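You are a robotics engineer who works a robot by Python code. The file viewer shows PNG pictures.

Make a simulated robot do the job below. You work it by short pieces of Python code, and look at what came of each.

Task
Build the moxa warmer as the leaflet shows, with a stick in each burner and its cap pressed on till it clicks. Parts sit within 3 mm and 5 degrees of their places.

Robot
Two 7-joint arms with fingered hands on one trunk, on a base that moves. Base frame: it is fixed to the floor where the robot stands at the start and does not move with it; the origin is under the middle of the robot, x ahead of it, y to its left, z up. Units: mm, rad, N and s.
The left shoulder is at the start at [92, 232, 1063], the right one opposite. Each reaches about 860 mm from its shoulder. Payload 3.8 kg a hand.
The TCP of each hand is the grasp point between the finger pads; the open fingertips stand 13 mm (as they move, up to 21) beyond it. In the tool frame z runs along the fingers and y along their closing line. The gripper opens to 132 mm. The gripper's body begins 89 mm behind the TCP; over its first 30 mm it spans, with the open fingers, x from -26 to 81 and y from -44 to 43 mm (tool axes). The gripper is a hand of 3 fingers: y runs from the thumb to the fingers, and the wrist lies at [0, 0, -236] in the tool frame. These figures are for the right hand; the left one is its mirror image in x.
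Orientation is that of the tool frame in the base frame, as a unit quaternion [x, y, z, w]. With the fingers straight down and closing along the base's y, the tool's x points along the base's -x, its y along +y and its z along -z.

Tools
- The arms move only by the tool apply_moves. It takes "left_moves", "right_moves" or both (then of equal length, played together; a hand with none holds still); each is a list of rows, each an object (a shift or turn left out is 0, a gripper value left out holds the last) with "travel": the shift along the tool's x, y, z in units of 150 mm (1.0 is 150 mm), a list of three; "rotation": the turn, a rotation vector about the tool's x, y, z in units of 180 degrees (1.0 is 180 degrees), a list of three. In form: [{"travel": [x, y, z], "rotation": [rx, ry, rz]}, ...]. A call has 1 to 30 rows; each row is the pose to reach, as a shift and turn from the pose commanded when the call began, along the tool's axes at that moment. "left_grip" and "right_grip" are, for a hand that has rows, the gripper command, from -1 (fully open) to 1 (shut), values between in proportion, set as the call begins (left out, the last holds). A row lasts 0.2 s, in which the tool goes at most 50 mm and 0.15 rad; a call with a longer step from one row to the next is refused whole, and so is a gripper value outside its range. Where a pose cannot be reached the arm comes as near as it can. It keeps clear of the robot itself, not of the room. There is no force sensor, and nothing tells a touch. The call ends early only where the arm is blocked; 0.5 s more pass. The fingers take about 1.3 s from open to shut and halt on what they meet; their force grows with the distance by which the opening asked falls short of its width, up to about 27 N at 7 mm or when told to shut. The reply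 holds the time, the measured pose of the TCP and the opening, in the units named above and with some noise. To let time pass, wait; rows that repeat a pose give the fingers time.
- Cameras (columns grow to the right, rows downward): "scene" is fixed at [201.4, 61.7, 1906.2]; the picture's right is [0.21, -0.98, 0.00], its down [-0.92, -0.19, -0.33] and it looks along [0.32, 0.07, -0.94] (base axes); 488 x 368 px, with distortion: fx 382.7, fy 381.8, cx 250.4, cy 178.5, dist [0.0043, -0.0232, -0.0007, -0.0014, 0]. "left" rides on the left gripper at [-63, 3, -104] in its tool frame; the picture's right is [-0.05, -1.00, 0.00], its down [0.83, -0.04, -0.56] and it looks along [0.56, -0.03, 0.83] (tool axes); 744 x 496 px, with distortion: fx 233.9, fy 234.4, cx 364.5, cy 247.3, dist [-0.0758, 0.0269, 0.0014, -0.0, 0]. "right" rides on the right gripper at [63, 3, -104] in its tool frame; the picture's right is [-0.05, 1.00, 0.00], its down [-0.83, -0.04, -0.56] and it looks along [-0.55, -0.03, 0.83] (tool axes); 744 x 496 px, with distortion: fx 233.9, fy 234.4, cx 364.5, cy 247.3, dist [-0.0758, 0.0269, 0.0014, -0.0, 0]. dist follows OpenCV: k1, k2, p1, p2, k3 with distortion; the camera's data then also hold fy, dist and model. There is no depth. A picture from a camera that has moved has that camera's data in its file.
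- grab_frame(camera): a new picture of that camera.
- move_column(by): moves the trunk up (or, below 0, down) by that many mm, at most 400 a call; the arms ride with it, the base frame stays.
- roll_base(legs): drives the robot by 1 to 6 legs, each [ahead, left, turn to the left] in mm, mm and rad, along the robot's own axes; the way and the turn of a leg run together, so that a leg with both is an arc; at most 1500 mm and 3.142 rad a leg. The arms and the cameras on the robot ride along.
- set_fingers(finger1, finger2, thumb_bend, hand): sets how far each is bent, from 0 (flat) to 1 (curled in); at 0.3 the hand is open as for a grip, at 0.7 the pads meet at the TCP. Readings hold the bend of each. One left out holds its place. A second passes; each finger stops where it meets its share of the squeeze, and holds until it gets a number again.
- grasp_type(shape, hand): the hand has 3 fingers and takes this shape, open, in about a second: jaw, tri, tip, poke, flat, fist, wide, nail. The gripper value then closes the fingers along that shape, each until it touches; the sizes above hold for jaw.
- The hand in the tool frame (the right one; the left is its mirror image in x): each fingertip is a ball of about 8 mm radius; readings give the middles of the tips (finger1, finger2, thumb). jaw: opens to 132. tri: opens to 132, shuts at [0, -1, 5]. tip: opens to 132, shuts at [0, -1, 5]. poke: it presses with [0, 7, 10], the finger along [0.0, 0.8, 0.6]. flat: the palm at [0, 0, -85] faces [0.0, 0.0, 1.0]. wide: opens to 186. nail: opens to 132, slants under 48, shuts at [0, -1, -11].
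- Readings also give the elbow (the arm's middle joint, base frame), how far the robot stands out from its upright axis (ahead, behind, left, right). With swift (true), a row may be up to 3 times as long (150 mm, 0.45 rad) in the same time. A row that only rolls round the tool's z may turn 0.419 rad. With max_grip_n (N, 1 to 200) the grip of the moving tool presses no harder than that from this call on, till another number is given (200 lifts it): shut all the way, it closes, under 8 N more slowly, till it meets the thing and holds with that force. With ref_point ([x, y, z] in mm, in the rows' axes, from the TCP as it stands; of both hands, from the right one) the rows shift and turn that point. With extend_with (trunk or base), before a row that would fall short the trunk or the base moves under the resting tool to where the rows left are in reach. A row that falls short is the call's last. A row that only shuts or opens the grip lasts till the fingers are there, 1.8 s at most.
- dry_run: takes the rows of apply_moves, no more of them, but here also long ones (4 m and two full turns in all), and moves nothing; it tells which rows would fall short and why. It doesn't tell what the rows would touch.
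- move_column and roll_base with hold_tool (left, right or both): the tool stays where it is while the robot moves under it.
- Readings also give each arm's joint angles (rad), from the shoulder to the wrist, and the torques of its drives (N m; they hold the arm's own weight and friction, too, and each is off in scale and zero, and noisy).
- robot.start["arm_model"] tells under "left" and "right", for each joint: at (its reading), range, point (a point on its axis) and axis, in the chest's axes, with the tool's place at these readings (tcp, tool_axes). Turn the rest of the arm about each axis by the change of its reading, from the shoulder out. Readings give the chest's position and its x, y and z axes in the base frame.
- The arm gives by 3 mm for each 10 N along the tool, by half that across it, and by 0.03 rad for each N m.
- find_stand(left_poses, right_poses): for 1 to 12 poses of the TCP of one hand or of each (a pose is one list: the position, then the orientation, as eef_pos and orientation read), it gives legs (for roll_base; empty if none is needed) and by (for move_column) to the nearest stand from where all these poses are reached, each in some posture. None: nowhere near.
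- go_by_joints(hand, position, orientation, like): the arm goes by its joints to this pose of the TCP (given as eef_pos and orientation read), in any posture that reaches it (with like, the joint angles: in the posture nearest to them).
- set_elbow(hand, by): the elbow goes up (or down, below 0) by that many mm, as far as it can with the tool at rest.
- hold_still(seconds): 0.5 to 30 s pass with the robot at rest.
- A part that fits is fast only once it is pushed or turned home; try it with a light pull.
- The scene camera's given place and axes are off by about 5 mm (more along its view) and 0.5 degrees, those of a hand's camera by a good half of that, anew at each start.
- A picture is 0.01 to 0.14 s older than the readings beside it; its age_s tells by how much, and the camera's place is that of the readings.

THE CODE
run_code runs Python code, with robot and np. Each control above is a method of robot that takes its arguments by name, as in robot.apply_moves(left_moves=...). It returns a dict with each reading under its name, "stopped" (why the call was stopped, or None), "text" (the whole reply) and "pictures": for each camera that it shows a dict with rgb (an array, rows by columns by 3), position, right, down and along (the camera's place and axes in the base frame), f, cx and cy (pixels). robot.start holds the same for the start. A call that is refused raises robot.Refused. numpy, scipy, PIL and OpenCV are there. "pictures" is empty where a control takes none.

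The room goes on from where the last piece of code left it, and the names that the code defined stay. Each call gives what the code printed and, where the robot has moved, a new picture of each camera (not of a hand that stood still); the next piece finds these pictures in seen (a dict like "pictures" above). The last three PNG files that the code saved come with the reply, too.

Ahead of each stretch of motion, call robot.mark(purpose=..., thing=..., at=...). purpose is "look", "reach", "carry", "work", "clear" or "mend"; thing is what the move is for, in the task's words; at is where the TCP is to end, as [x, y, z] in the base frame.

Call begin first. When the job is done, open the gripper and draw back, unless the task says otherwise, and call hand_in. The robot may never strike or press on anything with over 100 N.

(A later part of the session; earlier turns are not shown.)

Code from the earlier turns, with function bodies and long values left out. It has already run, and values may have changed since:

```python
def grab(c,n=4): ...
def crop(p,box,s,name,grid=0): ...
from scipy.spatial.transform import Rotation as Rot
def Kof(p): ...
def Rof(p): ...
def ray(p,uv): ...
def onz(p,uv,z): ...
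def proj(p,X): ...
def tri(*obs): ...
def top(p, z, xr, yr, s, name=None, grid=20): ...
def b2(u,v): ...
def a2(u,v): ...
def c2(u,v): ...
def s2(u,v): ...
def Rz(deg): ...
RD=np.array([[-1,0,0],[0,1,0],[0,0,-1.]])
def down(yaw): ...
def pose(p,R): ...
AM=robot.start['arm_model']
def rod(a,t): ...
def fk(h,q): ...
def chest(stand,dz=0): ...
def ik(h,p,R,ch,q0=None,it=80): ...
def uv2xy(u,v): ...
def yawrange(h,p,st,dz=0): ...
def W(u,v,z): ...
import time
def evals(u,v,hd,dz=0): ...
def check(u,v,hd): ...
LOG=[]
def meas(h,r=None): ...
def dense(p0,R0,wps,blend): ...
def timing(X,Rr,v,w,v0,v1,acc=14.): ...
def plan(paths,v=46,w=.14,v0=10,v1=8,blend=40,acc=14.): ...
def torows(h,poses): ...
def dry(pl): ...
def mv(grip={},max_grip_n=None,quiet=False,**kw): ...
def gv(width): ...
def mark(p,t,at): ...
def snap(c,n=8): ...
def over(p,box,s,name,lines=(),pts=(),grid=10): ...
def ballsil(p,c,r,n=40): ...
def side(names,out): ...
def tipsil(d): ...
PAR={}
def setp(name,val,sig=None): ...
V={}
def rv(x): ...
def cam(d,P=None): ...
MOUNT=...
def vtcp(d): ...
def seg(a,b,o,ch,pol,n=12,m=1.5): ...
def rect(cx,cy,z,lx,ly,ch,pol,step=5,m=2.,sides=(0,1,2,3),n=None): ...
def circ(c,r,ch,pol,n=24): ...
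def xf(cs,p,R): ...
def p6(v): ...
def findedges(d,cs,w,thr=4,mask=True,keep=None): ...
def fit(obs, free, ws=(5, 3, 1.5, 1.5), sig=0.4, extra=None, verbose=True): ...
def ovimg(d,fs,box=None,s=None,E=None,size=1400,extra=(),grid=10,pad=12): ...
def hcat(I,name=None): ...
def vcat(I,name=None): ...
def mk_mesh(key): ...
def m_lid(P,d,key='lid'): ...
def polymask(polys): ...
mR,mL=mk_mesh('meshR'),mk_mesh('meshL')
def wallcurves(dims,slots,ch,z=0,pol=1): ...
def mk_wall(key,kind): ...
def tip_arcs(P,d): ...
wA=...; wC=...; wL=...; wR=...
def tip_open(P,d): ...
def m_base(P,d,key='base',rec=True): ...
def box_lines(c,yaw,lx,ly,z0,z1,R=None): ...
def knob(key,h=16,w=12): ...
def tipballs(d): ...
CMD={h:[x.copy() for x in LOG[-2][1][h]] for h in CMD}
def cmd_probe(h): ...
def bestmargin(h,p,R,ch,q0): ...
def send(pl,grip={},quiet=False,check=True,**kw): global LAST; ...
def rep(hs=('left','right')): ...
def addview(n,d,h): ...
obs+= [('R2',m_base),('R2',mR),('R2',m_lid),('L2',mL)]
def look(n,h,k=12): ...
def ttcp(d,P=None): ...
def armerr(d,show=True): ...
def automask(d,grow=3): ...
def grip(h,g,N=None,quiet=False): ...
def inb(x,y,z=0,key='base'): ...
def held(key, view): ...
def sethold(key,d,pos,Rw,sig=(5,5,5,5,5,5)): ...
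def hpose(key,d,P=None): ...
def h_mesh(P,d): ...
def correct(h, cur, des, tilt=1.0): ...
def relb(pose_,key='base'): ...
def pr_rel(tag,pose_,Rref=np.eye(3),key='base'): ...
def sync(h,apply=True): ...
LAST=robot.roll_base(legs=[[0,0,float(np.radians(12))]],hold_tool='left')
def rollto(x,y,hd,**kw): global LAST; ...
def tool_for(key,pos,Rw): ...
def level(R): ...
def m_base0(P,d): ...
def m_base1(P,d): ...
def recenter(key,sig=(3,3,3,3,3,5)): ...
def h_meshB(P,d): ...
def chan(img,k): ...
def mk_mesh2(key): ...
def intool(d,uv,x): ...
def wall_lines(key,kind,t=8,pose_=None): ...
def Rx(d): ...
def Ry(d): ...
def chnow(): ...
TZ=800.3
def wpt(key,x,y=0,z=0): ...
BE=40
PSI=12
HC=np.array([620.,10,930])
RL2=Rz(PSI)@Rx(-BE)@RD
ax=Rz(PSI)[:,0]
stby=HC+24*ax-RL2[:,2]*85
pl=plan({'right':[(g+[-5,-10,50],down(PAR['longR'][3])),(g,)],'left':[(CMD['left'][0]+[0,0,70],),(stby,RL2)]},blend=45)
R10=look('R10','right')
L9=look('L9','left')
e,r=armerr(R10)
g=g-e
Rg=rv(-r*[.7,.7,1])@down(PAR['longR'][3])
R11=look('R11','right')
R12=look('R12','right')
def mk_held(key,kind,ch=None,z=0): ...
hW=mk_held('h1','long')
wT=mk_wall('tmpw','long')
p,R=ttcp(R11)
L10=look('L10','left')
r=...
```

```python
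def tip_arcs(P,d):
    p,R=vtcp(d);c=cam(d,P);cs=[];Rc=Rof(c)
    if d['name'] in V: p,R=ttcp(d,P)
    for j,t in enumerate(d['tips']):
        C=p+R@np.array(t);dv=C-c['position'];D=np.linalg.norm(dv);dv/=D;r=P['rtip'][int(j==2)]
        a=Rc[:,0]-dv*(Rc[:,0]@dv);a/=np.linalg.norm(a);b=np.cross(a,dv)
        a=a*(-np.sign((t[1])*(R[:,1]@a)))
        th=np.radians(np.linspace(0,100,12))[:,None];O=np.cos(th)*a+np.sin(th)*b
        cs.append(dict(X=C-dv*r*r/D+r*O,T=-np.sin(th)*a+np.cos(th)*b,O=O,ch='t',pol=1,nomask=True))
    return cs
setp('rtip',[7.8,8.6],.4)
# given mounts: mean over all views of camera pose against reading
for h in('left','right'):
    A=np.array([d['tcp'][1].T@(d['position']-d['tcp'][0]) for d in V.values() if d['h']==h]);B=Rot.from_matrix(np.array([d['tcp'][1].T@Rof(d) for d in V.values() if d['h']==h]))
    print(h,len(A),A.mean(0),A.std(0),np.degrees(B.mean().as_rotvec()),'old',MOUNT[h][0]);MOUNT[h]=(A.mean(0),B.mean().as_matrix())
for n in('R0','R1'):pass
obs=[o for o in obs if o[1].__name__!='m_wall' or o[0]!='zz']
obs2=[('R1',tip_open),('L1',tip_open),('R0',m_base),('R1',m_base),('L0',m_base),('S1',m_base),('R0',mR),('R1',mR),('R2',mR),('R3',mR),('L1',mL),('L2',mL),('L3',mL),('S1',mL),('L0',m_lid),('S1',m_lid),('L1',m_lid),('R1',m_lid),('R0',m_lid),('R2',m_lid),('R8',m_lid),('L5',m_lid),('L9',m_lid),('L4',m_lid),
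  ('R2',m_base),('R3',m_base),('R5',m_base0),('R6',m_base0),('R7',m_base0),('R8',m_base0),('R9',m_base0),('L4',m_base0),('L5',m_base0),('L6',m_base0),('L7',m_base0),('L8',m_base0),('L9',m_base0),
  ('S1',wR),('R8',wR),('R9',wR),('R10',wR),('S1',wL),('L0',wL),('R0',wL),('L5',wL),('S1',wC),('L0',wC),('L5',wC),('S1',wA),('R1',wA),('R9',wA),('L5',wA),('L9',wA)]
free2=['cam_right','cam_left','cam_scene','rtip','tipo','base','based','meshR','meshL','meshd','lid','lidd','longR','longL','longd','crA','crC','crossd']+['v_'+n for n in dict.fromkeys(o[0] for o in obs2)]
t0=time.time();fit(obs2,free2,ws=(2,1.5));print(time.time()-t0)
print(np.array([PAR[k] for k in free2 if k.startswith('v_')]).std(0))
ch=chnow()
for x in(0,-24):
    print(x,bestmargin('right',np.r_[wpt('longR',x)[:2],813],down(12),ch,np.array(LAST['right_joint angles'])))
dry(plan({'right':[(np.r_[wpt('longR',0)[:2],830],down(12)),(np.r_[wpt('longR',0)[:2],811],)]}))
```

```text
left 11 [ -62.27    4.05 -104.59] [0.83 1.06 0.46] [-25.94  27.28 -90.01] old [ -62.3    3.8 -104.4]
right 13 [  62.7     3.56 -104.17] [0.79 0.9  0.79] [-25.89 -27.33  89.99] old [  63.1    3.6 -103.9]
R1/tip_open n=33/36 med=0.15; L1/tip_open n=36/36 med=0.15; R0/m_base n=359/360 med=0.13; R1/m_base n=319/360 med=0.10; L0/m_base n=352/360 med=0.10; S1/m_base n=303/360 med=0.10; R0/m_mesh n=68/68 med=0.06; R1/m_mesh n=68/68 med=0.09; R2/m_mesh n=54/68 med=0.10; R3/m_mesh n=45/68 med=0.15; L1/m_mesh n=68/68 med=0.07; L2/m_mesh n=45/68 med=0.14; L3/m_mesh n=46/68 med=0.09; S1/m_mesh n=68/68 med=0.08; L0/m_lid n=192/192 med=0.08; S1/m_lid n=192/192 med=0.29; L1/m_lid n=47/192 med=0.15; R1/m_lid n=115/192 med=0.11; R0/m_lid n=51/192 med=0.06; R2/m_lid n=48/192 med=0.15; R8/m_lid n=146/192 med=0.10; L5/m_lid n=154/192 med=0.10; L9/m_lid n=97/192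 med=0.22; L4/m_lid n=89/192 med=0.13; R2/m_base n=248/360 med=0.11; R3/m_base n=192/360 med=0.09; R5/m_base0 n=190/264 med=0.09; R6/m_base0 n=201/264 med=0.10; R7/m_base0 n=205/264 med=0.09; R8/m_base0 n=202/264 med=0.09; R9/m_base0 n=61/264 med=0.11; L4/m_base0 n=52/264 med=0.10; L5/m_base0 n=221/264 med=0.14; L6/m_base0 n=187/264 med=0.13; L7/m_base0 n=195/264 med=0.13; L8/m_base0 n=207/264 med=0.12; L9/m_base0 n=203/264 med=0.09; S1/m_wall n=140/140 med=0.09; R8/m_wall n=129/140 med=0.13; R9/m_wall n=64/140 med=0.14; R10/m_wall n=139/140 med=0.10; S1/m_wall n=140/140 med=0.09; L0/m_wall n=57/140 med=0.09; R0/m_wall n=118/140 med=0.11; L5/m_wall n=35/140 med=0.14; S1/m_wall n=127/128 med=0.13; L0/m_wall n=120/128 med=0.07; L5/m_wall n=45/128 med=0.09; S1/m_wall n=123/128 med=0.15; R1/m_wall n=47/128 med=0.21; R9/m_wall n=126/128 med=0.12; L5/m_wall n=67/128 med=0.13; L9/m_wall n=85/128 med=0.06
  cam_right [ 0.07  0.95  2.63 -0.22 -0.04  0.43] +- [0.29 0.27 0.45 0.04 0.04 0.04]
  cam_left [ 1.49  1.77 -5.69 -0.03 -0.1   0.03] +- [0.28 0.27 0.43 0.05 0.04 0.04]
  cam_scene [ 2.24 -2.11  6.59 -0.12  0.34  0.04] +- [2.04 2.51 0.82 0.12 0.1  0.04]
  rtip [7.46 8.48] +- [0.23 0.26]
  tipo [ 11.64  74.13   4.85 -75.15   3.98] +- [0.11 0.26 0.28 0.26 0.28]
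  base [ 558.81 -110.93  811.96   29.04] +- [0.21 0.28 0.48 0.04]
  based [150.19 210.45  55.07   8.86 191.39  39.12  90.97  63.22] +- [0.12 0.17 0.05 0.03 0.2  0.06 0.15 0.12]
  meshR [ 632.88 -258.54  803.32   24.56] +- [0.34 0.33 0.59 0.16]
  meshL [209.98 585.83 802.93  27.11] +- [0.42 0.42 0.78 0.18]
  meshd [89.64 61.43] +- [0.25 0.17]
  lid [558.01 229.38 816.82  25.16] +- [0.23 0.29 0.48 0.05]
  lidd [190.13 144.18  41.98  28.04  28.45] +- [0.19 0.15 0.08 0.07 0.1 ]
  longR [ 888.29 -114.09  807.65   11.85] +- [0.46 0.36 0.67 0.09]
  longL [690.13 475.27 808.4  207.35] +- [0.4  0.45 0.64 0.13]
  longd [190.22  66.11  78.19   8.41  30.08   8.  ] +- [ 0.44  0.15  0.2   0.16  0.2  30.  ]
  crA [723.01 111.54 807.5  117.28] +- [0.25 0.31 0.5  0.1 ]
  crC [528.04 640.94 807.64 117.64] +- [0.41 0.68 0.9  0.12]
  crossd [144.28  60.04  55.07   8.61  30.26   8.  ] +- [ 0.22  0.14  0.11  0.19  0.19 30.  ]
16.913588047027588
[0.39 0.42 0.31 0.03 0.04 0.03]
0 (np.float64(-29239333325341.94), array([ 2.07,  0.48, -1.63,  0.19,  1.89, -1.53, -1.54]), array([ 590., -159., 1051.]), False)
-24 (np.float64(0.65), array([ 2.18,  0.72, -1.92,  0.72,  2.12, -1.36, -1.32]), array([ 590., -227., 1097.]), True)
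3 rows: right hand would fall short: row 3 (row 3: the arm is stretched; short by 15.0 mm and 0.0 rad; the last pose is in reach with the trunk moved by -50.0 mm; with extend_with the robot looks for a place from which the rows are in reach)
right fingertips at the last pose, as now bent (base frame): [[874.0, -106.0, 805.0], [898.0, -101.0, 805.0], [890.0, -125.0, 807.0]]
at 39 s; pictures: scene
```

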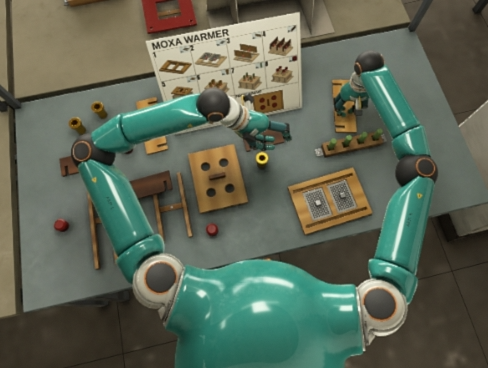

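```python
TZ=799.8
for n in('R11',):setp('v_'+n,np.zeros(6),[1]*3+[.1]*3)
setp('tmpw',np.r_[PAR['longR'],0,0],[3,3,.05,3,.05,.05]);fit([('R11',wT)],['tmpw','v_R11'],ws=(3,1.5),verbose=2)
p,R=ttcp(R11);print('tips at the failed pinch',[p+R@t for t in np.array(R11['tips'])])
g=wpt('longR',0,0.5);g[2]=826
mark('mend','long wall',g)
LAST=robot.move_column(by=-40,hold_tool='both');print(LAST['chest position'],LAST['chest axes'],LAST['trunk travel left (down, up)']);rep()
sync('right');sync('left')
ch=chnow();print('shoulders',[ch[1]@np.array(AM[h]['point'][1])+ch[0] for h in('left','right')])
pl=plan({'right':[(np.r_[g[:2],838],down(11.5)),(g,)]},v=14,blend=12);dry(pl)
```

```text
R11/m_wall n=130/140 med=0.11
  tmpw [ 887.7  -114.17  807.65   11.77   -0.     -0.01] +- [0.96 0.98 0.05 0.12 0.05 0.05]
  v_R11 [ 0.07  0.01 -0.91  0.04  0.01  0.01] +- [0.95 0.95 0.22 0.08 0.1  0.1 ]
tips at the failed pinch [array([829.42, -86.65, 808.68]), array([853.09, -81.64, 808.18]), array([ 857.04, -161.04,  810.06])]
[208.0, 22.6, 1011.2] [[0.8454, 0.0763, -0.5286], [-0.0899, 0.996, 0.0], [0.5265, 0.0475, 0.8488]] [-309.0, 172.0]
left pos [631.8  70.2 996.6] dp [-0.32  1.77  1.49] drot [-0.1  -0.09 -0.12] w 36.9 tips [[-11.5, 26.1, 5.1], [11.9, 26.3, 4.7], [-1.1, -27.6, 3.9]] q [ 2.07  1.18 -0.94  1.93 -1.17  1.2  -0.16] tau [13.71, 3.33, 6.29, -1.12, 0.06, -0.7, -0.04]
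right pos [ 849.2 -121.3  838.7] dp [ 0.64 -0.9   0.69] drot [-0.15 -0.03 -0.07] w 0.0 tips [[12.4, 3.2, 3.7], [-12.6, 2.9, 3.7], [0.0, -2.4, 2.2]] q [ 2.06  0.83 -1.19  0.91  1.54 -1.7  -1.16] tau [16.49, 4.26, 4.15, 0.0, 0.01, 0.09, 0.08]
sync right [ 849.2  -120.98  838.08] vs CMD [ 0.64 -0.58  0.06] [ 0.01  0.01 -0.08] vs meas [-0.    0.32 -0.62] res 1.0896845815548204
sync left [631.98  69.29 995.42] vs CMD [-0.14  0.86  0.31] [ 0.01 -0.04  0.02] vs meas [ 0.18 -0.91 -1.18] res 1.570651172971111
shoulders [array([ 233.27,  258.04, 1022.99]), array([ 276.27, -206.2 , 1015.47])]
4 rows: every row is in reach
right fingertips at the last pose, as now bent (base frame): [[876.0, -113.0, 822.0], [899.0, -108.0, 822.0], [889.0, -116.0, 824.0]]
at 41 s; pictures: scene, right
```

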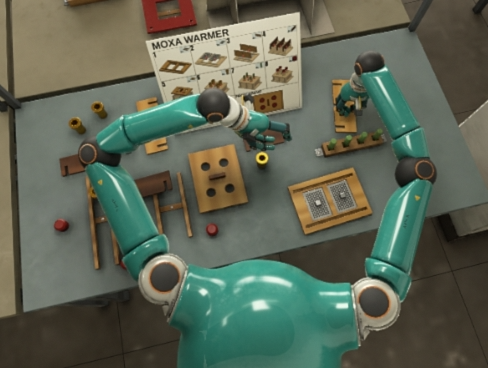

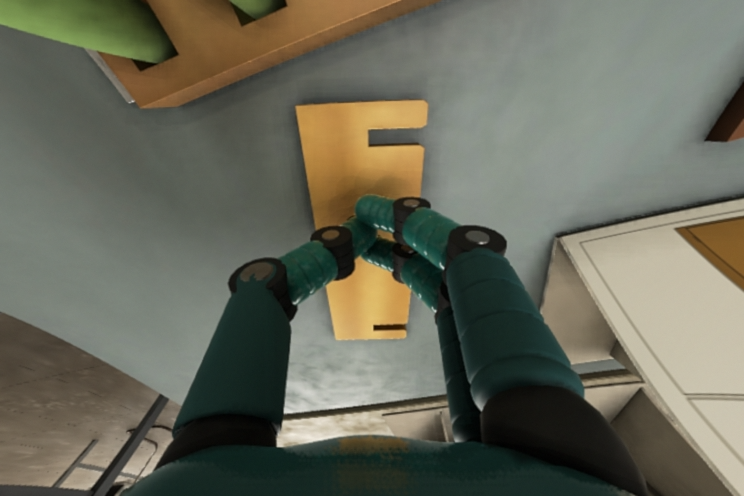

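```python
R13=look('R13','right');automask(R13)
setp('longR2',PAR['longR'],[3,3,.1,3]);wR2=mk_wall('longR2','long')
fit([('R13',wR2)],['longR2','v_R13'],ws=(4,2,1.5))
g=wpt('longR2',0,0.5);g[2]=828
send(plan({'right':[(np.r_[g[:2],838],down(PAR['longR2'][3])),(g,)]},v=12,blend=12),{'right':gv(76)})
R14=look('R14','right');automask(R14)
fit([('R13',wR2),('R14',wR2)],['longR2','v_R13','v_R14'],ws=(3,1.5));e,r=armerr(R14)
g=wpt('longR2',0,0.5);g[2]=TZ+13.2-3.0;g=g-e
Rg=rv(-r*[.7,.7,1])@down(PAR['longR2'][3])@Rx(-0.3)
mv(right=[(g,Rg)],v=8,v0=6,v1=2)
def tipcheck(n,h,f):
    d=look(n,h);automask(d);setp('v_'+n,np.zeros(6),[1]*3+[.1]*3);fit([(n,f)],['v_'+n],ws=(3,1.5),verbose=False);armerr(d)
    p,R=ttcp(d);print('tips z',[(p+R@t)[2].round(2) for t in np.array(d['tips'])]);return d
R15=tipcheck('R15','right',wR2)
ovimg(R15,[wR2],box=(230,160,510,310),extra=tipballs(R15)).save('a.png')
```

```text
R13 cam-tcp [ 849.78 -122.89  837.36] -cmd [ 0.59 -1.9  -0.71] [-0.25  0.11 -0.01]
R13/m_wall n=101/140 med=0.11
  longR2 [ 886.79 -115.35  807.63   10.72] +- [0.52 0.55 0.1  0.11]
right pos [ 887.7 -114.7  828.1] dp [1.   0.16 0.1 ] drot [ 0.08  0.35 -0.06] w 76.0 tips [[12.0, 45.8, 6.4], [-11.9, 45.6, 6.2], [-0.1, -47.4, 3.7]] q [ 2.14  0.58 -1.21  0.34  1.49 -1.67 -1.43] tau [18.61, 5.49, 1.55, 0.65, -0.05, 0.11, 0.12]
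R14 cam-tcp [ 885.88 -116.14  828.82] -cmd [-0.82 -1.28  0.82] [ 0.08  0.39 -0.15]
R13/m_wall n=101/140 med=0.11; R14/m_wall n=124/140 med=0.13
  longR2 [ 886.01 -115.01  807.66   10.72] +- [0.37 0.39 0.1  0.07]
R14 true [ 886.57 -116.46  827.92] err [-0.14 -1.61 -0.08] [ 0.06  0.4  -0.14]
right pos [ 886.8 -113.6  814.6] dp [ 0.75 -0.69  4.52] drot [ 0.12 -0.08 -0.08] w 75.3 tips [[12.5, 46.2, 5.2], [-12.6, 45.7, 5.2], [-0.1, -47.4, 3.7]] q [ 2.1   0.62 -1.2   0.46  1.48 -1.64 -1.37] tau [14.1, 3.65, 1.59, 0.71, -0.05, -0.15, 0.06]
R15 cam-tcp [ 887.24 -113.7   813.08] -cmd [ 1.18 -0.79  3.01] [ 0.14 -0.14 -0.21]
R15 true [ 886.03 -114.59  813.65] err [-0.03 -1.67  3.57] [ 0.12 -0.1  -0.24]
tips z [np.float64(808.61), np.float64(808.77), np.float64(809.7)]
at 43 s; pictures: scene, right, a.png
```

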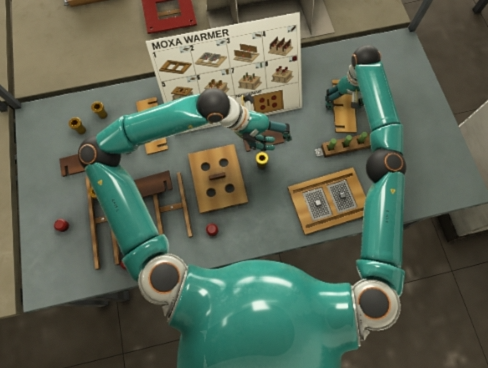

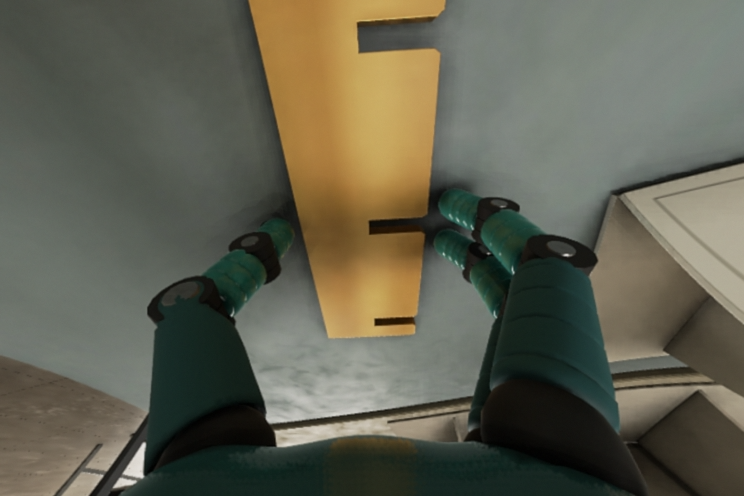

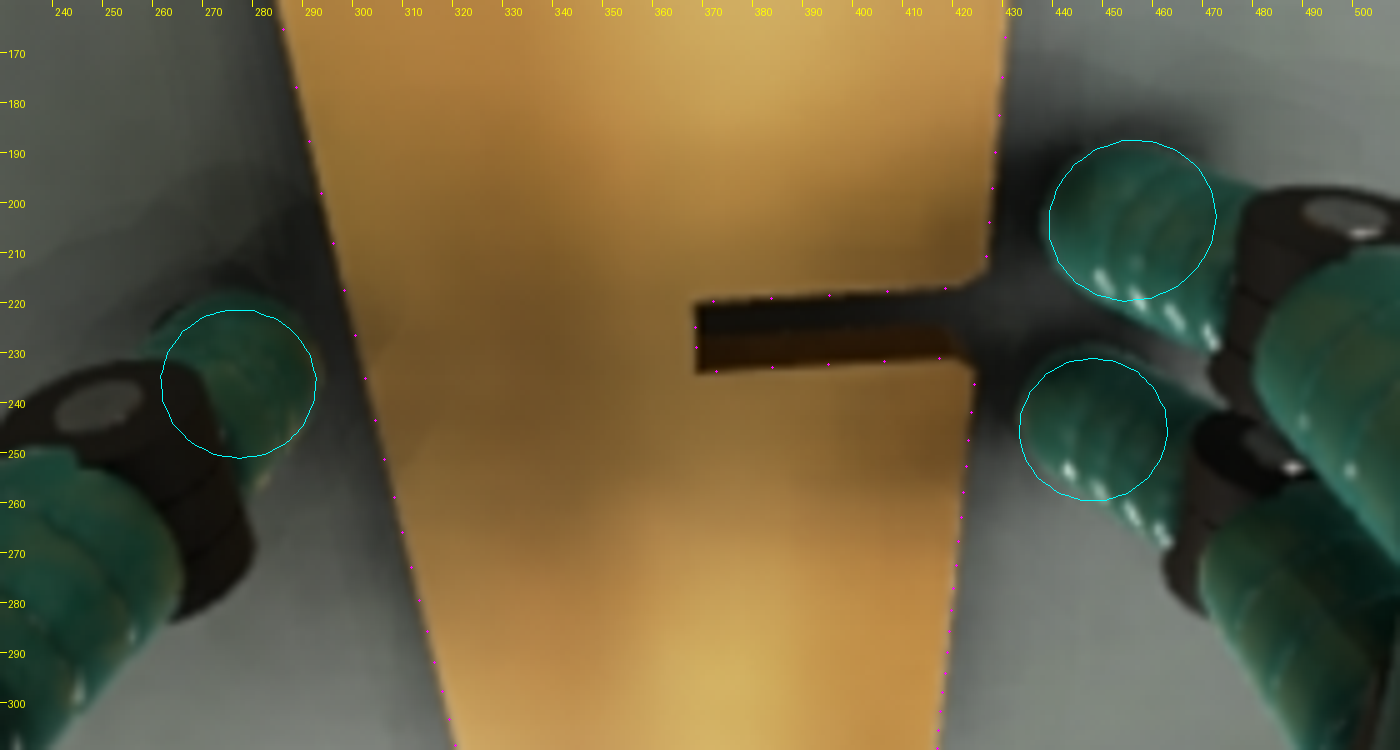

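```python
p0,Rc=CMD['right']
mv(right=[(p0+[0,0,2.3]+Rc[:,1]*0.8,Rc@Rx(-0.5))],v=4,v0=3,v1=2)
grip('right',1,4.5)
print(LAST['right_bend'])
setp('tmpw',np.r_[PAR['longR2'],0,0],[3,3,.05,3,.05,.05])
R16=look('R16','right');automask(R16);setp('v_R16',np.zeros(6),[1]*3+[.1]*3)
fit([('R16',wT)],['tmpw','v_R16'],ws=(3,1.5),verbose=2);armerr(R16)
def tipfit(n,show=True):
    d=V[n];setp('tips_'+n,np.array(d['tips']).ravel(),[.25,1,1]*3)
    f=lambda P,dd:tip_arcs(P,dict(dd,tips=P['tips_'+n].reshape(3,3)))
    fit([(n,f)],['tips_'+n],ws=(3,1.5),verbose=False);T=PAR['tips_'+n].reshape(3,3)
    if show:print(n,'tips seen',T.ravel())
    return T
def tips_in(n,pose_):
    T=tipfit(n);p,R=ttcp(V[n]);print('tips in wall frame',((T@R.T+p-pose_[0])@pose_[1]).ravel())
tips_in('R16',p6(PAR['tmpw']));tips_in('R15',p6(PAR['longR2']))
ovimg(R16,[wT],box=(230,160,510,310),extra=tipballs(R16)).save('a.png')
```

```text
right pos [ 886.4 -112.6  814.2] dp [ 0.5  -0.47  1.82] drot [ 0.1  -0.25  0.16] w 76.3 tips [[12.5, 46.2, 5.2], [-12.6, 45.7, 5.2], [-0.1, -47.4, 3.7]] q [ 2.09  0.63 -1.19  0.48  1.49 -1.64 -1.37] tau [16.59, 4.56, 2.26, 0.74, 0.11, 0.19, 0.04]
right pos [ 886.5 -112.6  814.4] dp [ 0.6  -0.47  2.02] drot [-0.02 -0.26  0.27] w 64.8 tips [[12.7, 39.8, 4.7], [-12.1, 40.5, 4.4], [-0.4, -42.0, 4.2]] q [ 2.09  0.63 -1.19  0.48  1.49 -1.64 -1.37] tau [16.77, 4.01, 2.09, 0.62, 0.1, 0.04, 0.09]
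[0.51, 0.51, 0.5]
R16 cam-tcp [ 886.35 -112.91  814.23] -cmd [ 0.45 -0.78  1.85] [-0.01 -0.23  0.22]
R16/m_wall n=119/140 med=0.12
  tmpw [ 886.5  -113.28  807.66   10.8    -0.     -0.01] +- [0.96 0.97 0.05 0.11 0.05 0.05]
  v_R16 [-0.05 -0.19 -0.63  0.04 -0.    0.  ] +- [0.95 0.95 0.16 0.08 0.1  0.1 ]
R16 true [ 886.22 -113.12  813.55] err [ 0.32 -0.99  1.17] [-0.02 -0.18  0.22]
R16 tips seen [ 12.45  39.89   3.14 -11.96  40.24   5.8   -0.37 -42.04   4.36]
tips in wall frame [-12.86  40.07   3.1   11.57  40.57   0.64   0.37 -41.78   1.05]
R15 tips seen [ 12.25  45.33   3.94 -12.42  46.12   6.77  -0.06 -47.35   4.11]
tips in wall frame [-12.06  45.79   2.2   12.64  46.55  -0.46   0.1  -46.91   1.63]
at 44 s; pictures: scene, right, a.png
```

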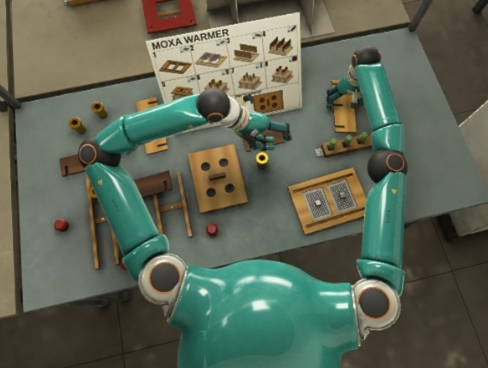

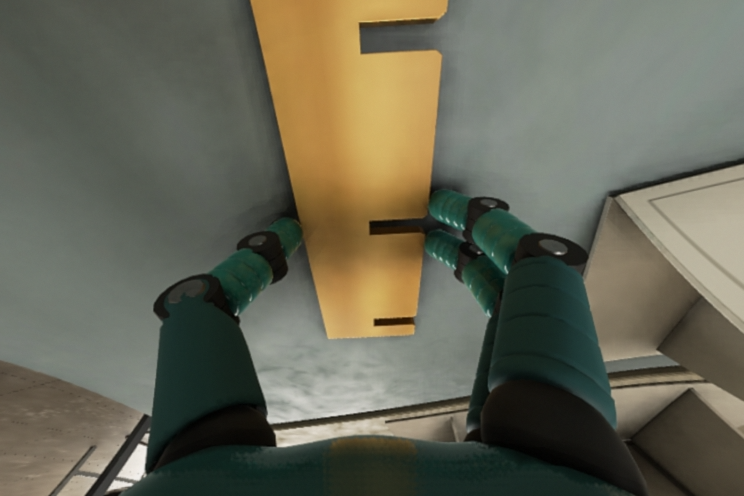

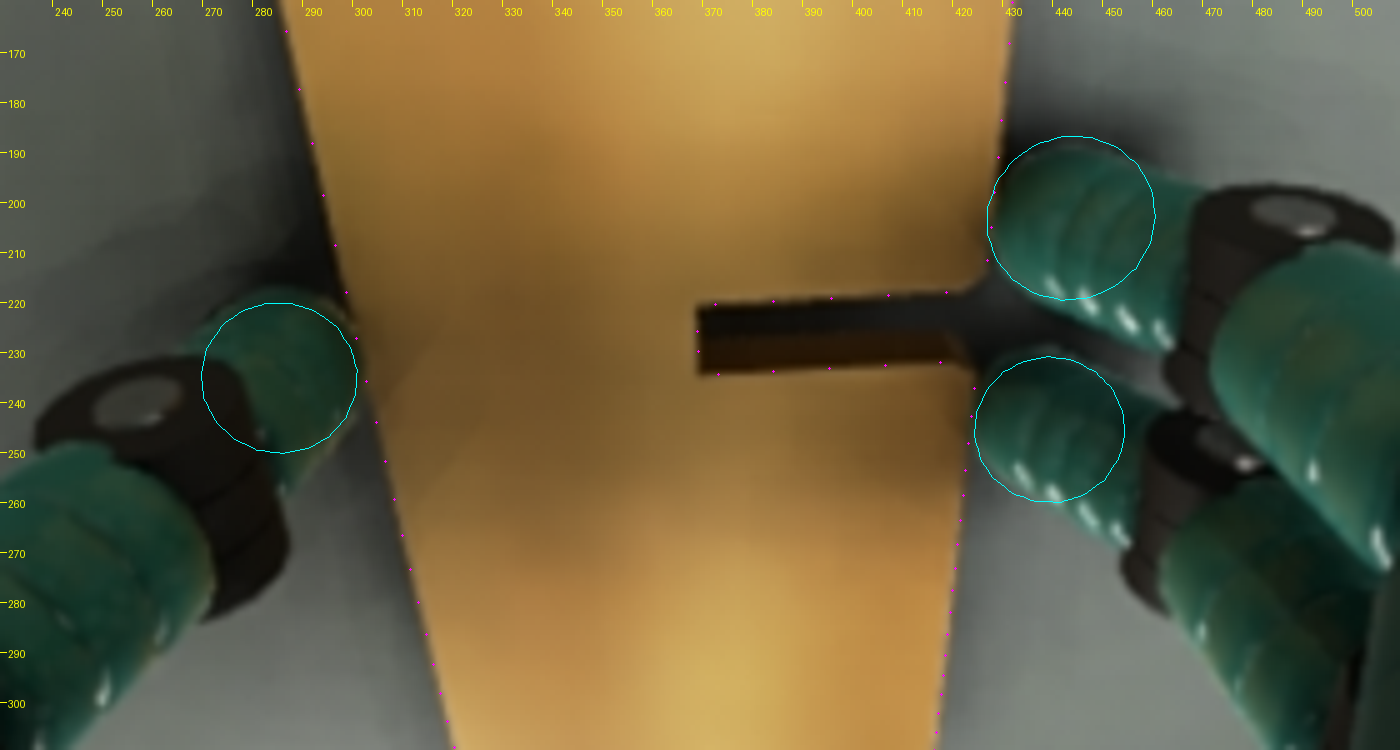

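```python
sethold('h1',R16,*p6(PAR['tmpw']));print(PAR['h1'])
p0,Rc=CMD['right']
mark('carry','long wall',p0+[0,0,14])
mv(right=[(p0+[0,0,14],)],v=6,v0=2,v1=4,acc=3)
R17=look('R17','right');automask(R17)
fit([('R17',hW)],['h1'],ws=(5,3,1.5));tips_in('R17',hpose('h1',R17))
ovimg(R17,[hW],box=(200,0,560,350),extra=wall_lines(None,'long',pose_=hpose('h1',R17))+tipballs(R17)).save('a.png')
```

```text
[-0.19 -0.28  5.89  0.    0.    0.  ]
right pos [ 885.2 -112.1  826. ] dp [-0.7   0.03 -0.38] drot [-0.02 -0.26  0.27] w 48.3 tips [[12.0, 30.7, 4.2], [-11.3, 31.5, 5.3], [0.3, -31.5, 2.8]] q [ 2.11  0.63 -1.19  0.47  1.48 -1.66 -1.37] tau [18.41, 4.34, 2.43, 0.27, 0.03, -0.06, 0.03]
R17 cam-tcp [ 886.09 -111.57  827.33] -cmd [0.18 0.56 0.95] [-0.02 -0.24  0.19]
R17/h_wall n=48/140 med=0.09
  h1 [ 0.16  1.22 10.19 -0.82 -6.94  2.2 ] +- [0.25 0.29 0.3  1.39 0.45 0.11]
R17 tips seen [ 11.97  30.88   3.95 -11.3   31.5    5.3    0.3  -31.5    2.8 ]
tips in wall frame [ -9.96  29.84   8.24  13.02  29.74   4.28  -0.47 -32.89   6.57]
at 46 s; pictures: scene, right, a.png
```

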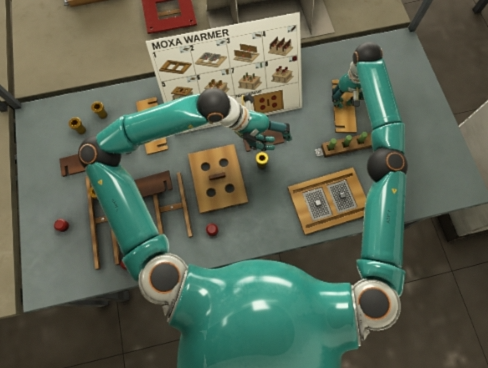

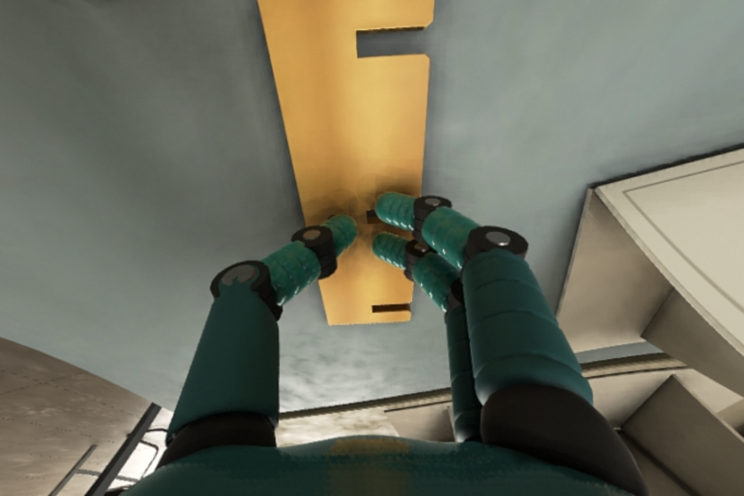

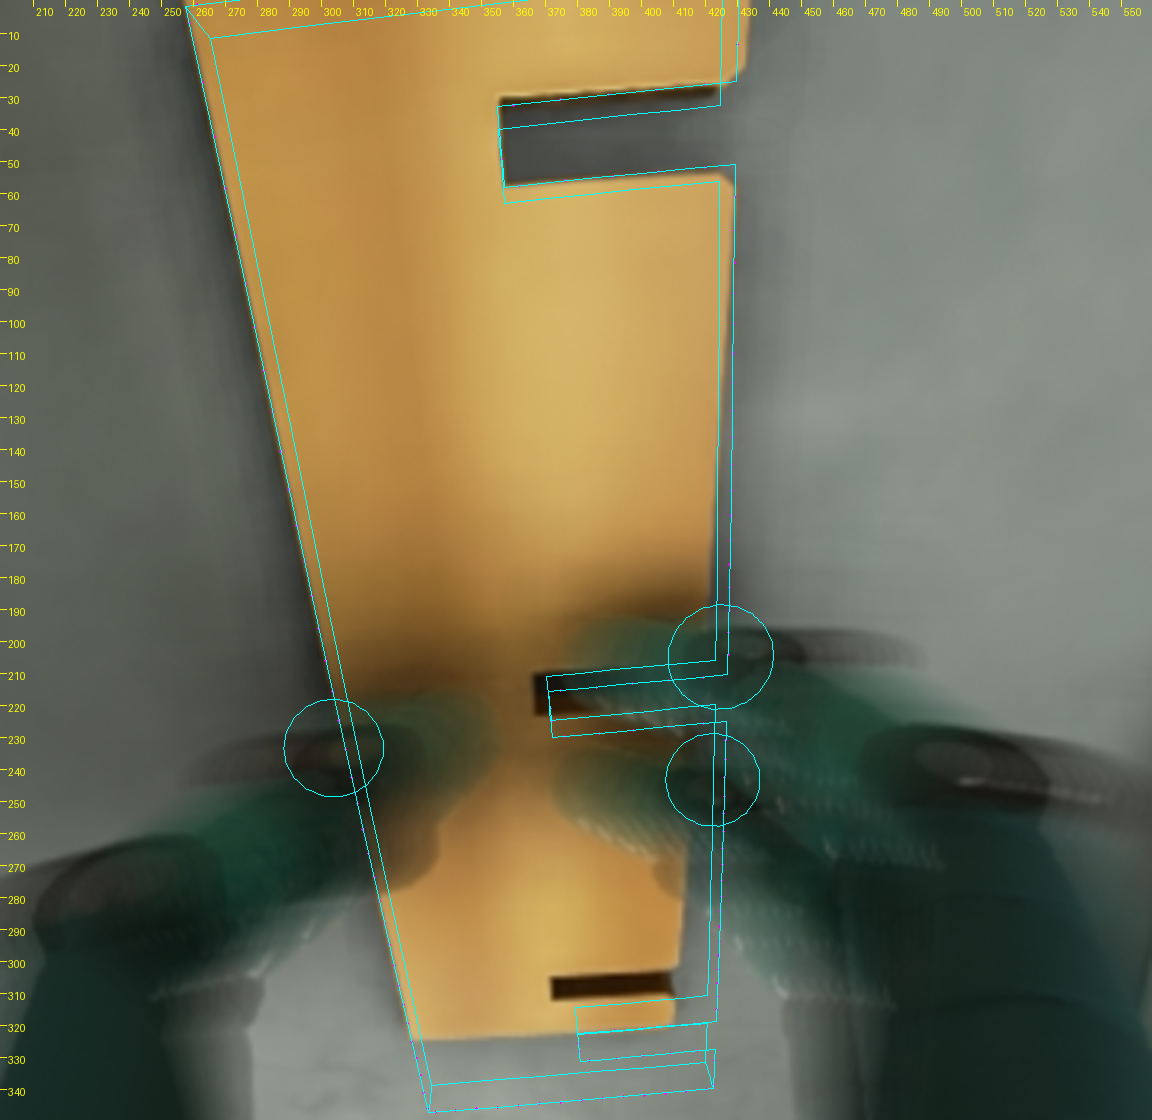

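```python
R18=look('R18','right');automask(R18)
setp('longR2',PAR['tmpw'][:4],[3,3,.05,3]);fit([('R18',wR2)],['longR2','v_R18'],ws=(4,2,1.5));e,r=armerr(R18)
yw=PAR['longR2'][3]
g=wpt('longR2',0,22.2);g[2]=834
mark('mend','long wall',g)
mv(right=[(CMD['right'][0]+[0,0,8],),(g,down(yw)@Rx(-1.5))],v=12,blend=5,grip={'right':gv(70)})
LAST=robot.set_fingers(finger1=.59,finger2=.59,thumb_bend=.36,hand='right');print(LAST['right_bend'],LAST['right_fingertips'])
R19=look('R19','right');automask(R19)
fit([('R18',wR2),('R19',wR2)],['longR2','v_R18','v_R19'],ws=(3,1.5));e,r=armerr(R19);tips_in('R19',p6(PAR['longR2']))
ovimg(R19,[wR2],box=(180,160,500,320),extra=tipballs(R19)).save('a.png')
```

```text
R18 cam-tcp [ 886.09 -111.56  827.25] -cmd [0.18 0.57 0.87] [-0.02 -0.24  0.19]
R18/m_wall n=93/140 med=0.12
  longR2 [ 886.43 -112.89  807.67   10.95] +- [0.53 0.53 0.05 0.1 ]
R18 true [ 886.   -111.58  826.26] err [ 0.1   0.55 -0.12] [-0.03 -0.19  0.19]
right pos [880.7 -91.3 834.4] dp [-1.51 -0.2   0.4 ] drot [-0.36  0.17  0.07] w 69.2 tips [[12.4, 42.5, 4.5], [-11.7, 43.5, 4.9], [0.0, -44.5, 4.2]] q [ 2.14  0.58 -1.18  0.42  1.48 -1.68 -1.37] tau [18.28, 5.28, 2.23, 0.49, 0.09, 0.04, 0.08]
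[0.54, 0.54, 0.46] [[11.4, 34.5, 5.2], [-12.0, 34.3, 5.6], [0.3, -53.1, 3.8]]
R19 cam-tcp [881.9  -91.33 834.54] -cmd [-0.31 -0.24  0.54] [0.19 0.16 0.11]
R18/m_wall n=93/140 med=0.13; R19/m_wall n=123/140 med=0.13
  longR2 [ 886.54 -113.32  807.68   10.96] +- [0.38 0.38 0.05 0.07]
R19 true [881.76 -90.89 833.94] err [-0.45  0.21 -0.06] [0.22 0.18 0.11]
R19 tips seen [ 11.37  34.37   5.13 -12.    34.34   5.66   0.18 -52.81   3.02]
tips in wall frame [-11.87  57.43  22.21  11.5   57.45  21.62  -0.52 -29.76  21.63]
at 49 s; pictures: scene, right, a.png
```

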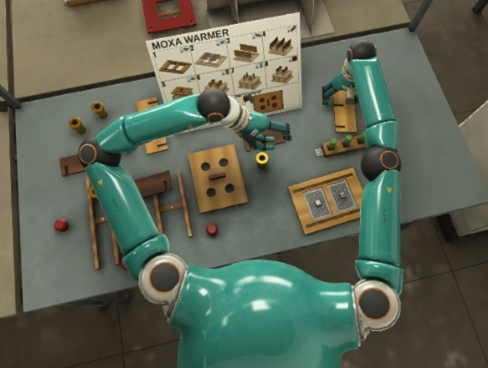

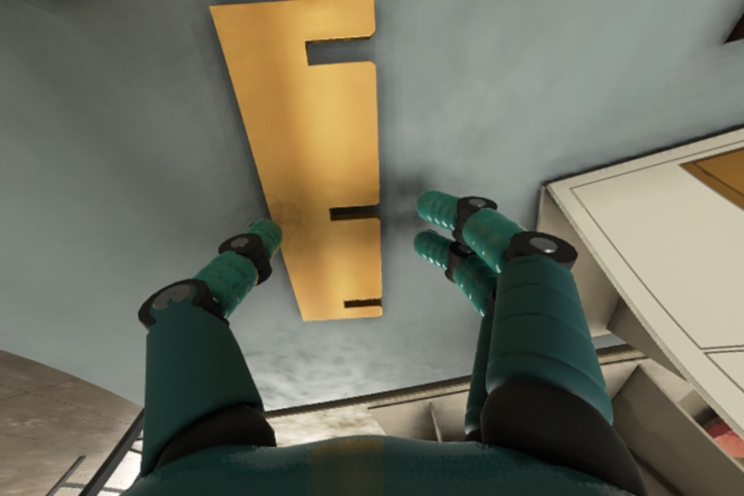

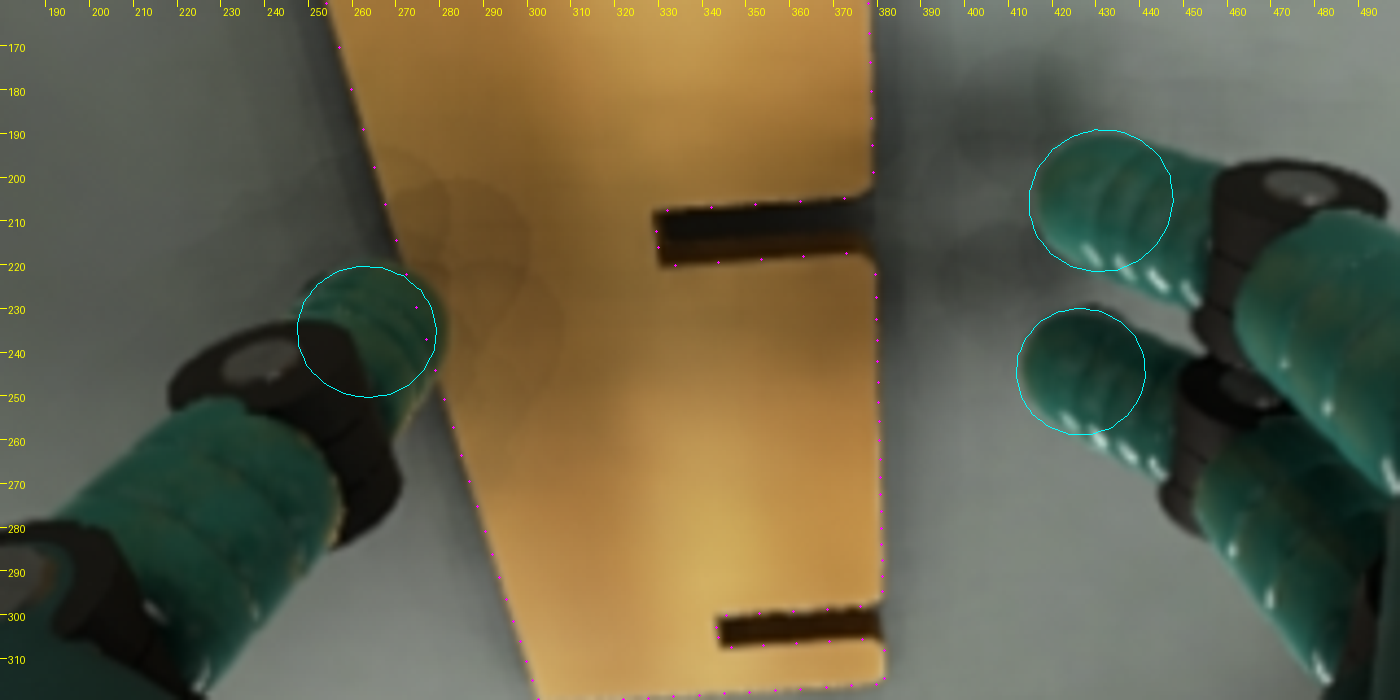

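```python
g=wpt('longR2',0,14.5);g[2]=826
send(plan({'right':[(g-e,CMD['right'][1])]},v=8),max_grip_n=12);print(LAST['right_bend'])
LAST=robot.set_fingers(finger1=.555,finger2=.555,thumb_bend=.405,hand='right');print(LAST['right_bend'],LAST['right_fingertips'])
R20=look('R20','right');automask(R20)
fit([('R19',wR2),('R20',wR2)],['longR2','v_R20','v_R19'],ws=(3,1.5));e,r=armerr(R20);tips_in('R20',p6(PAR['longR2']))
ovimg(R20,[wR2],box=(180,160,500,320),extra=tipballs(R20)).save('a.png')
```

```text
right pos [883.4 -99.7 825.9] dp [-0.83 -0.41 -0.16] drot [-0.02  0.2   0.07] w 73.0 tips [[11.8, 25.7, 5.0], [-11.2, 25.7, 4.2], [-0.3, -60.7, 4.6]] q [ 2.12  0.58 -1.17  0.4   1.48 -1.67 -1.39] tau [18.23, 5.04, 2.11, 0.83, 0.09, 0.02, 0.13]
[0.59, 0.59, 0.41]
[0.55, 0.55, 0.43] [[12.2, 32.4, 5.4], [-12.1, 33.8, 4.8], [0.1, -61.3, 5.6]]
R20 cam-tcp [ 884.15 -100.07  824.93] -cmd [-0.08 -0.78 -1.13] [0.27 0.08 0.04]
R19/m_wall n=123/140 med=0.13; R20/m_wall n=124/140 med=0.13
  longR2 [ 886.49 -113.72  807.66   10.93] +- [0.37 0.38 0.05 0.07]
R20 true [ 884.28 -100.12  825.69] err [ 0.05 -0.83 -0.37] [0.26 0.09 0.06]
R20 tips seen [ 12.02  32.74   4.26 -12.02  33.18   5.7    0.04 -61.61   4.95]
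tips in wall frame [-11.66  46.61  14.79  12.38  47.13  13.35   0.46 -47.66  11.18]
at 51 s; pictures: scene, right, a.png
```

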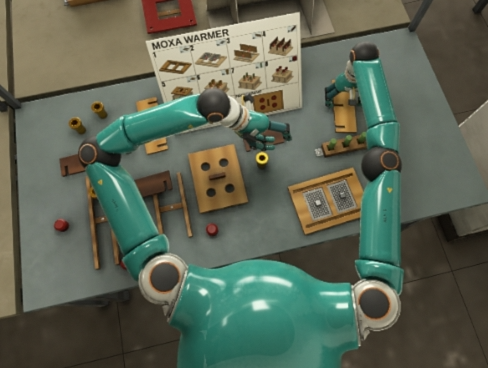

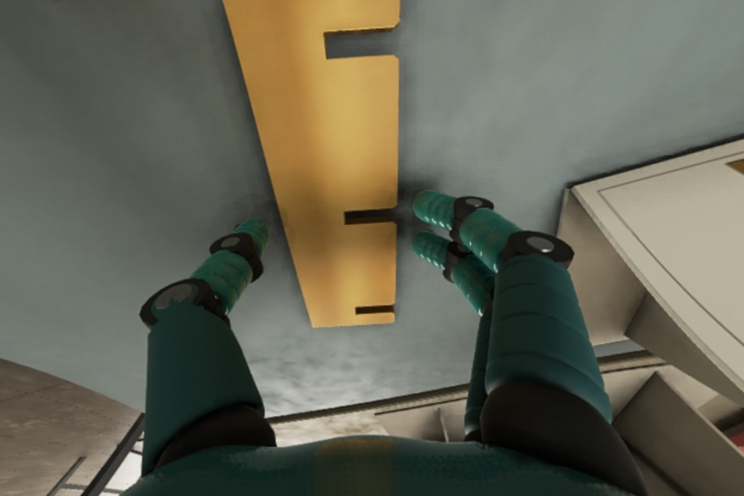

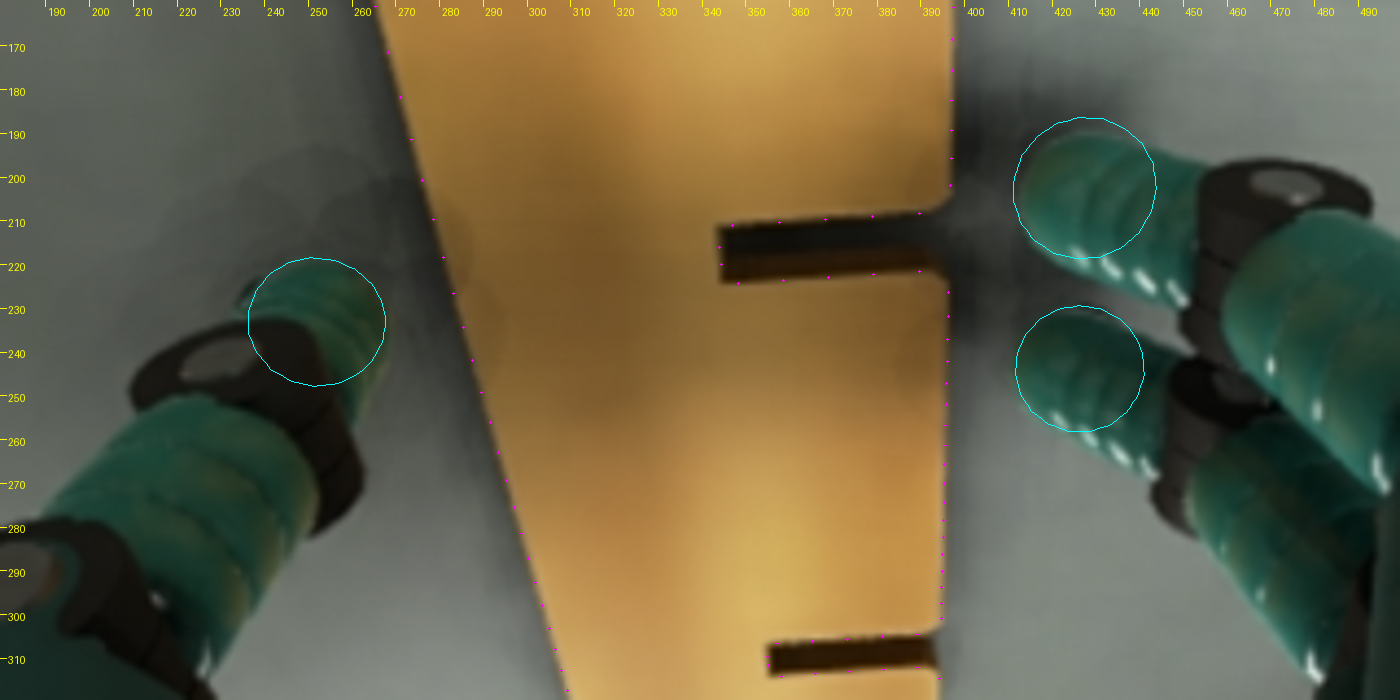

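```python
p0,Rc=CMD['right'];yd=Rz(yw)[:,1]
mv(right=[(p0+4.2*yd+[0,0,-5],),(p0+4.2*yd+[0,0,-14.5],)],v=6,v0=4,v1=2,blend=2)
R21=tipcheck('R21','right',wR2);tips_in('R21',p6(PAR['longR2']))
ovimg(R21,[wR2],box=(200,170,480,300),extra=tipballs(R21)).save('a.png')
```

```text
right pos [883.8 -95.7 814.1] dp [ 0.36 -0.53  2.54] drot [-0.   -0.03  0.07] w 79.6 tips [[12.2, 32.4, 5.4], [-12.1, 33.8, 4.8], [-0.2, -61.7, 3.5]] q [ 2.1   0.58 -1.17  0.43  1.47 -1.65 -1.37] tau [16.23, 4.74, 1.91, 0.71, 0.04, 0.1, 0.1]
R21 cam-tcp [883.67 -95.42 812.76] -cmd [ 0.23 -0.25  1.2 ] [0.   0.01 0.17]
R21 true [883.46 -94.97 812.99] err [0.02 0.2  1.43] [0.01 0.02 0.14]
tips z [np.float64(808.45), np.float64(809.08), np.float64(807.87)]
R21 tips seen [ 11.95  32.49   3.82 -12.03  32.9    5.72  -0.12 -61.84   4.03]
tips in wall frame [-11.46  51.54   2.38  12.51  52.06   0.47   0.87 -42.72  -0.33]
at 52 s; pictures: scene, right, a.png
```

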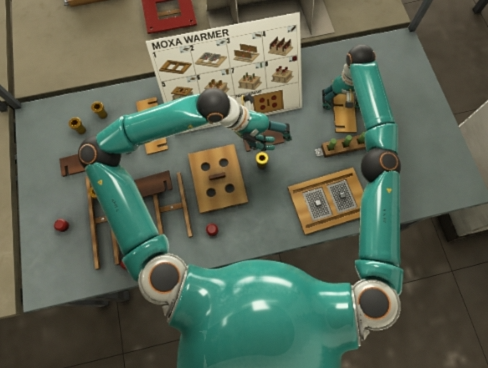

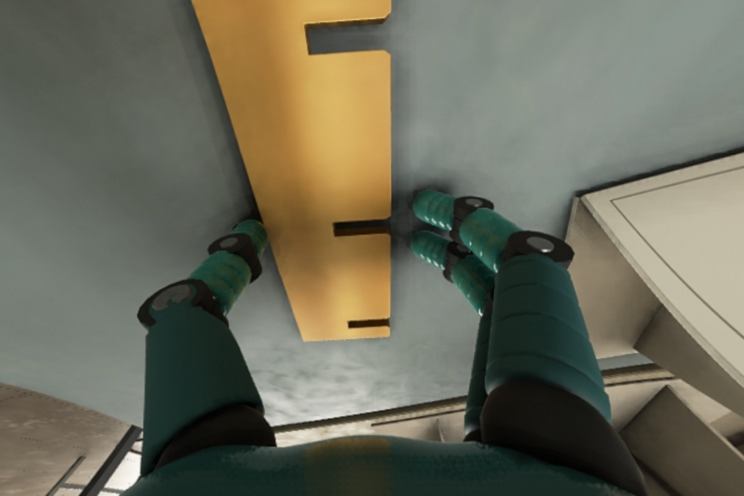

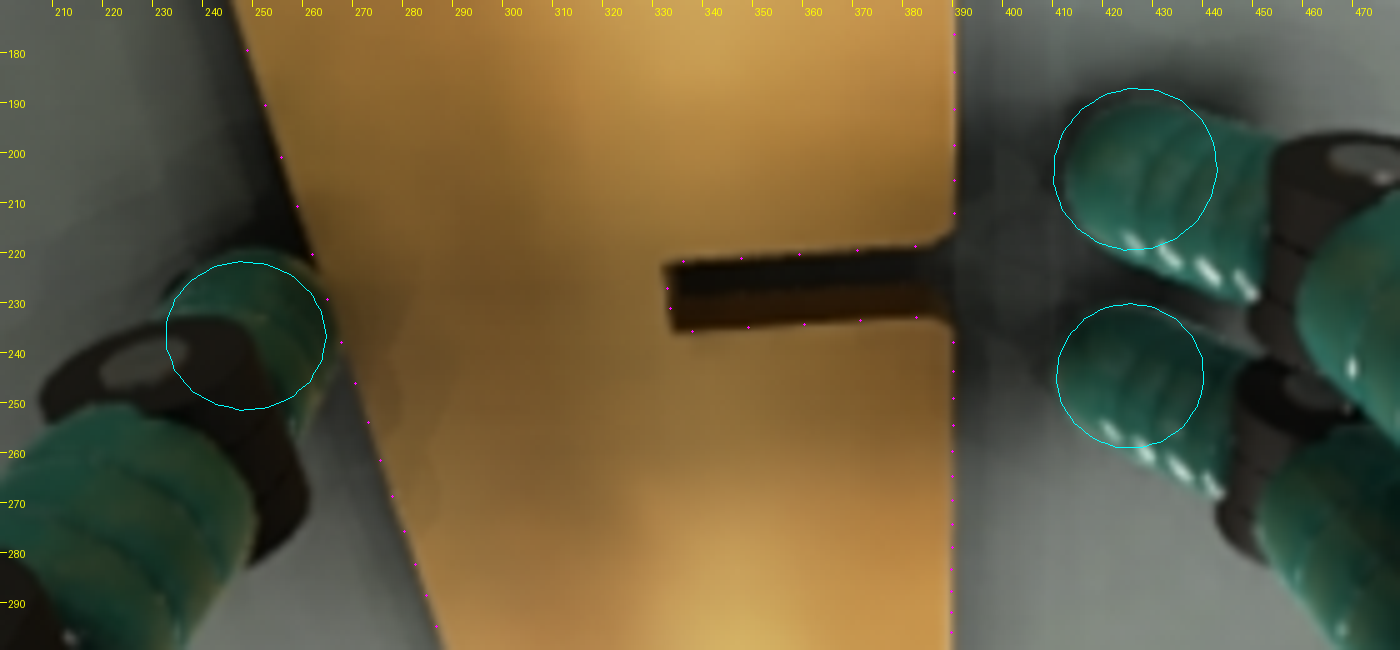

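```python
p0,Rc=CMD['right']
send(plan({'right':[(p0+[0,0,-1.6],Rc@Rx(-0.3))]},v=3,v0=2,v1=2),max_grip_n=8)
LAST=robot.set_fingers(finger1=.64,finger2=.64,hand='right');print(LAST['right_bend'],LAST['right_fingertips'],LAST['right_grip_width']);rep(['right'])
def onTable(n,key0):
    d=look(n,'right');automask(d);setp('v_'+n,np.zeros(6),[1]*3+[.1]*3);setp('tmpw',np.r_[PAR[key0][:4],0,0],[3,3,.05,3,1,.05])
    fit([(n,wT)],['tmpw','v_'+n],ws=(4,2,1.5),verbose=2);armerr(d);tips_in(n,p6(PAR['tmpw']));return d
R22=onTable('R22','longR2')
ovimg(R22,[wT],box=(200,170,480,300),extra=tipballs(R22)).save('a.png')
```

```text
right pos [884.1 -95.2 815.1] dp [ 0.66 -0.03  5.14] drot [-0.06 -0.18  0.18] w 81.9 tips [[10.8, 32.8, 5.5], [-12.2, 33.4, 6.1], [-0.3, -63.1, 4.5]] q [ 2.1   0.58 -1.16  0.43  1.47 -1.65 -1.37] tau [14.59, 3.44, 1.3, 0.55, 0.29, 0.01, 0.11]
[0.55, 0.56, 0.41] [[11.3, 31.7, 5.7], [-12.5, 31.6, 5.6], [-0.1, -62.7, 4.7]] 80.2
right pos [883.  -93.7 815.4] dp [-0.44  1.47  5.44] drot [ 0.39 -0.02  0.3 ] w 80.2 tips [[11.3, 31.7, 5.7], [-12.5, 31.6, 5.6], [-0.1, -62.7, 4.7]] q [ 2.1   0.58 -1.16  0.43  1.48 -1.65 -1.37] tau [13.69, 4.42, 1.0, 0.53, -0.32, -0.03, 0.09]
R22 cam-tcp [882.89 -94.83 813.8 ] -cmd [-0.54  0.34  3.84] [ 0.37 -0.05  0.06]
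R22/m_wall n=123/140 med=0.14
  tmpw [ 885.97 -113.97  807.66   10.86   -0.02   -0.01] +- [0.96 0.97 0.05 0.12 0.31 0.05]
  v_R22 [ 0.06  0.03  0.07  0.02 -0.   -0.  ] +- [0.95 0.95 0.16 0.08 0.1  0.1 ]
R22 true [882.91 -94.81 813.85] err [-0.53  0.36  3.89] [ 0.37 -0.03  0.06]
R22 tips seen [ 11.34  31.45   5.98 -12.34  31.33   7.17  -0.11 -63.56   4.14]
tips in wall frame [-10.82  51.02   1.39  12.86  51.01   0.23   0.89 -43.96  -0.36]
at 54 s; pictures: scene, a.png
```

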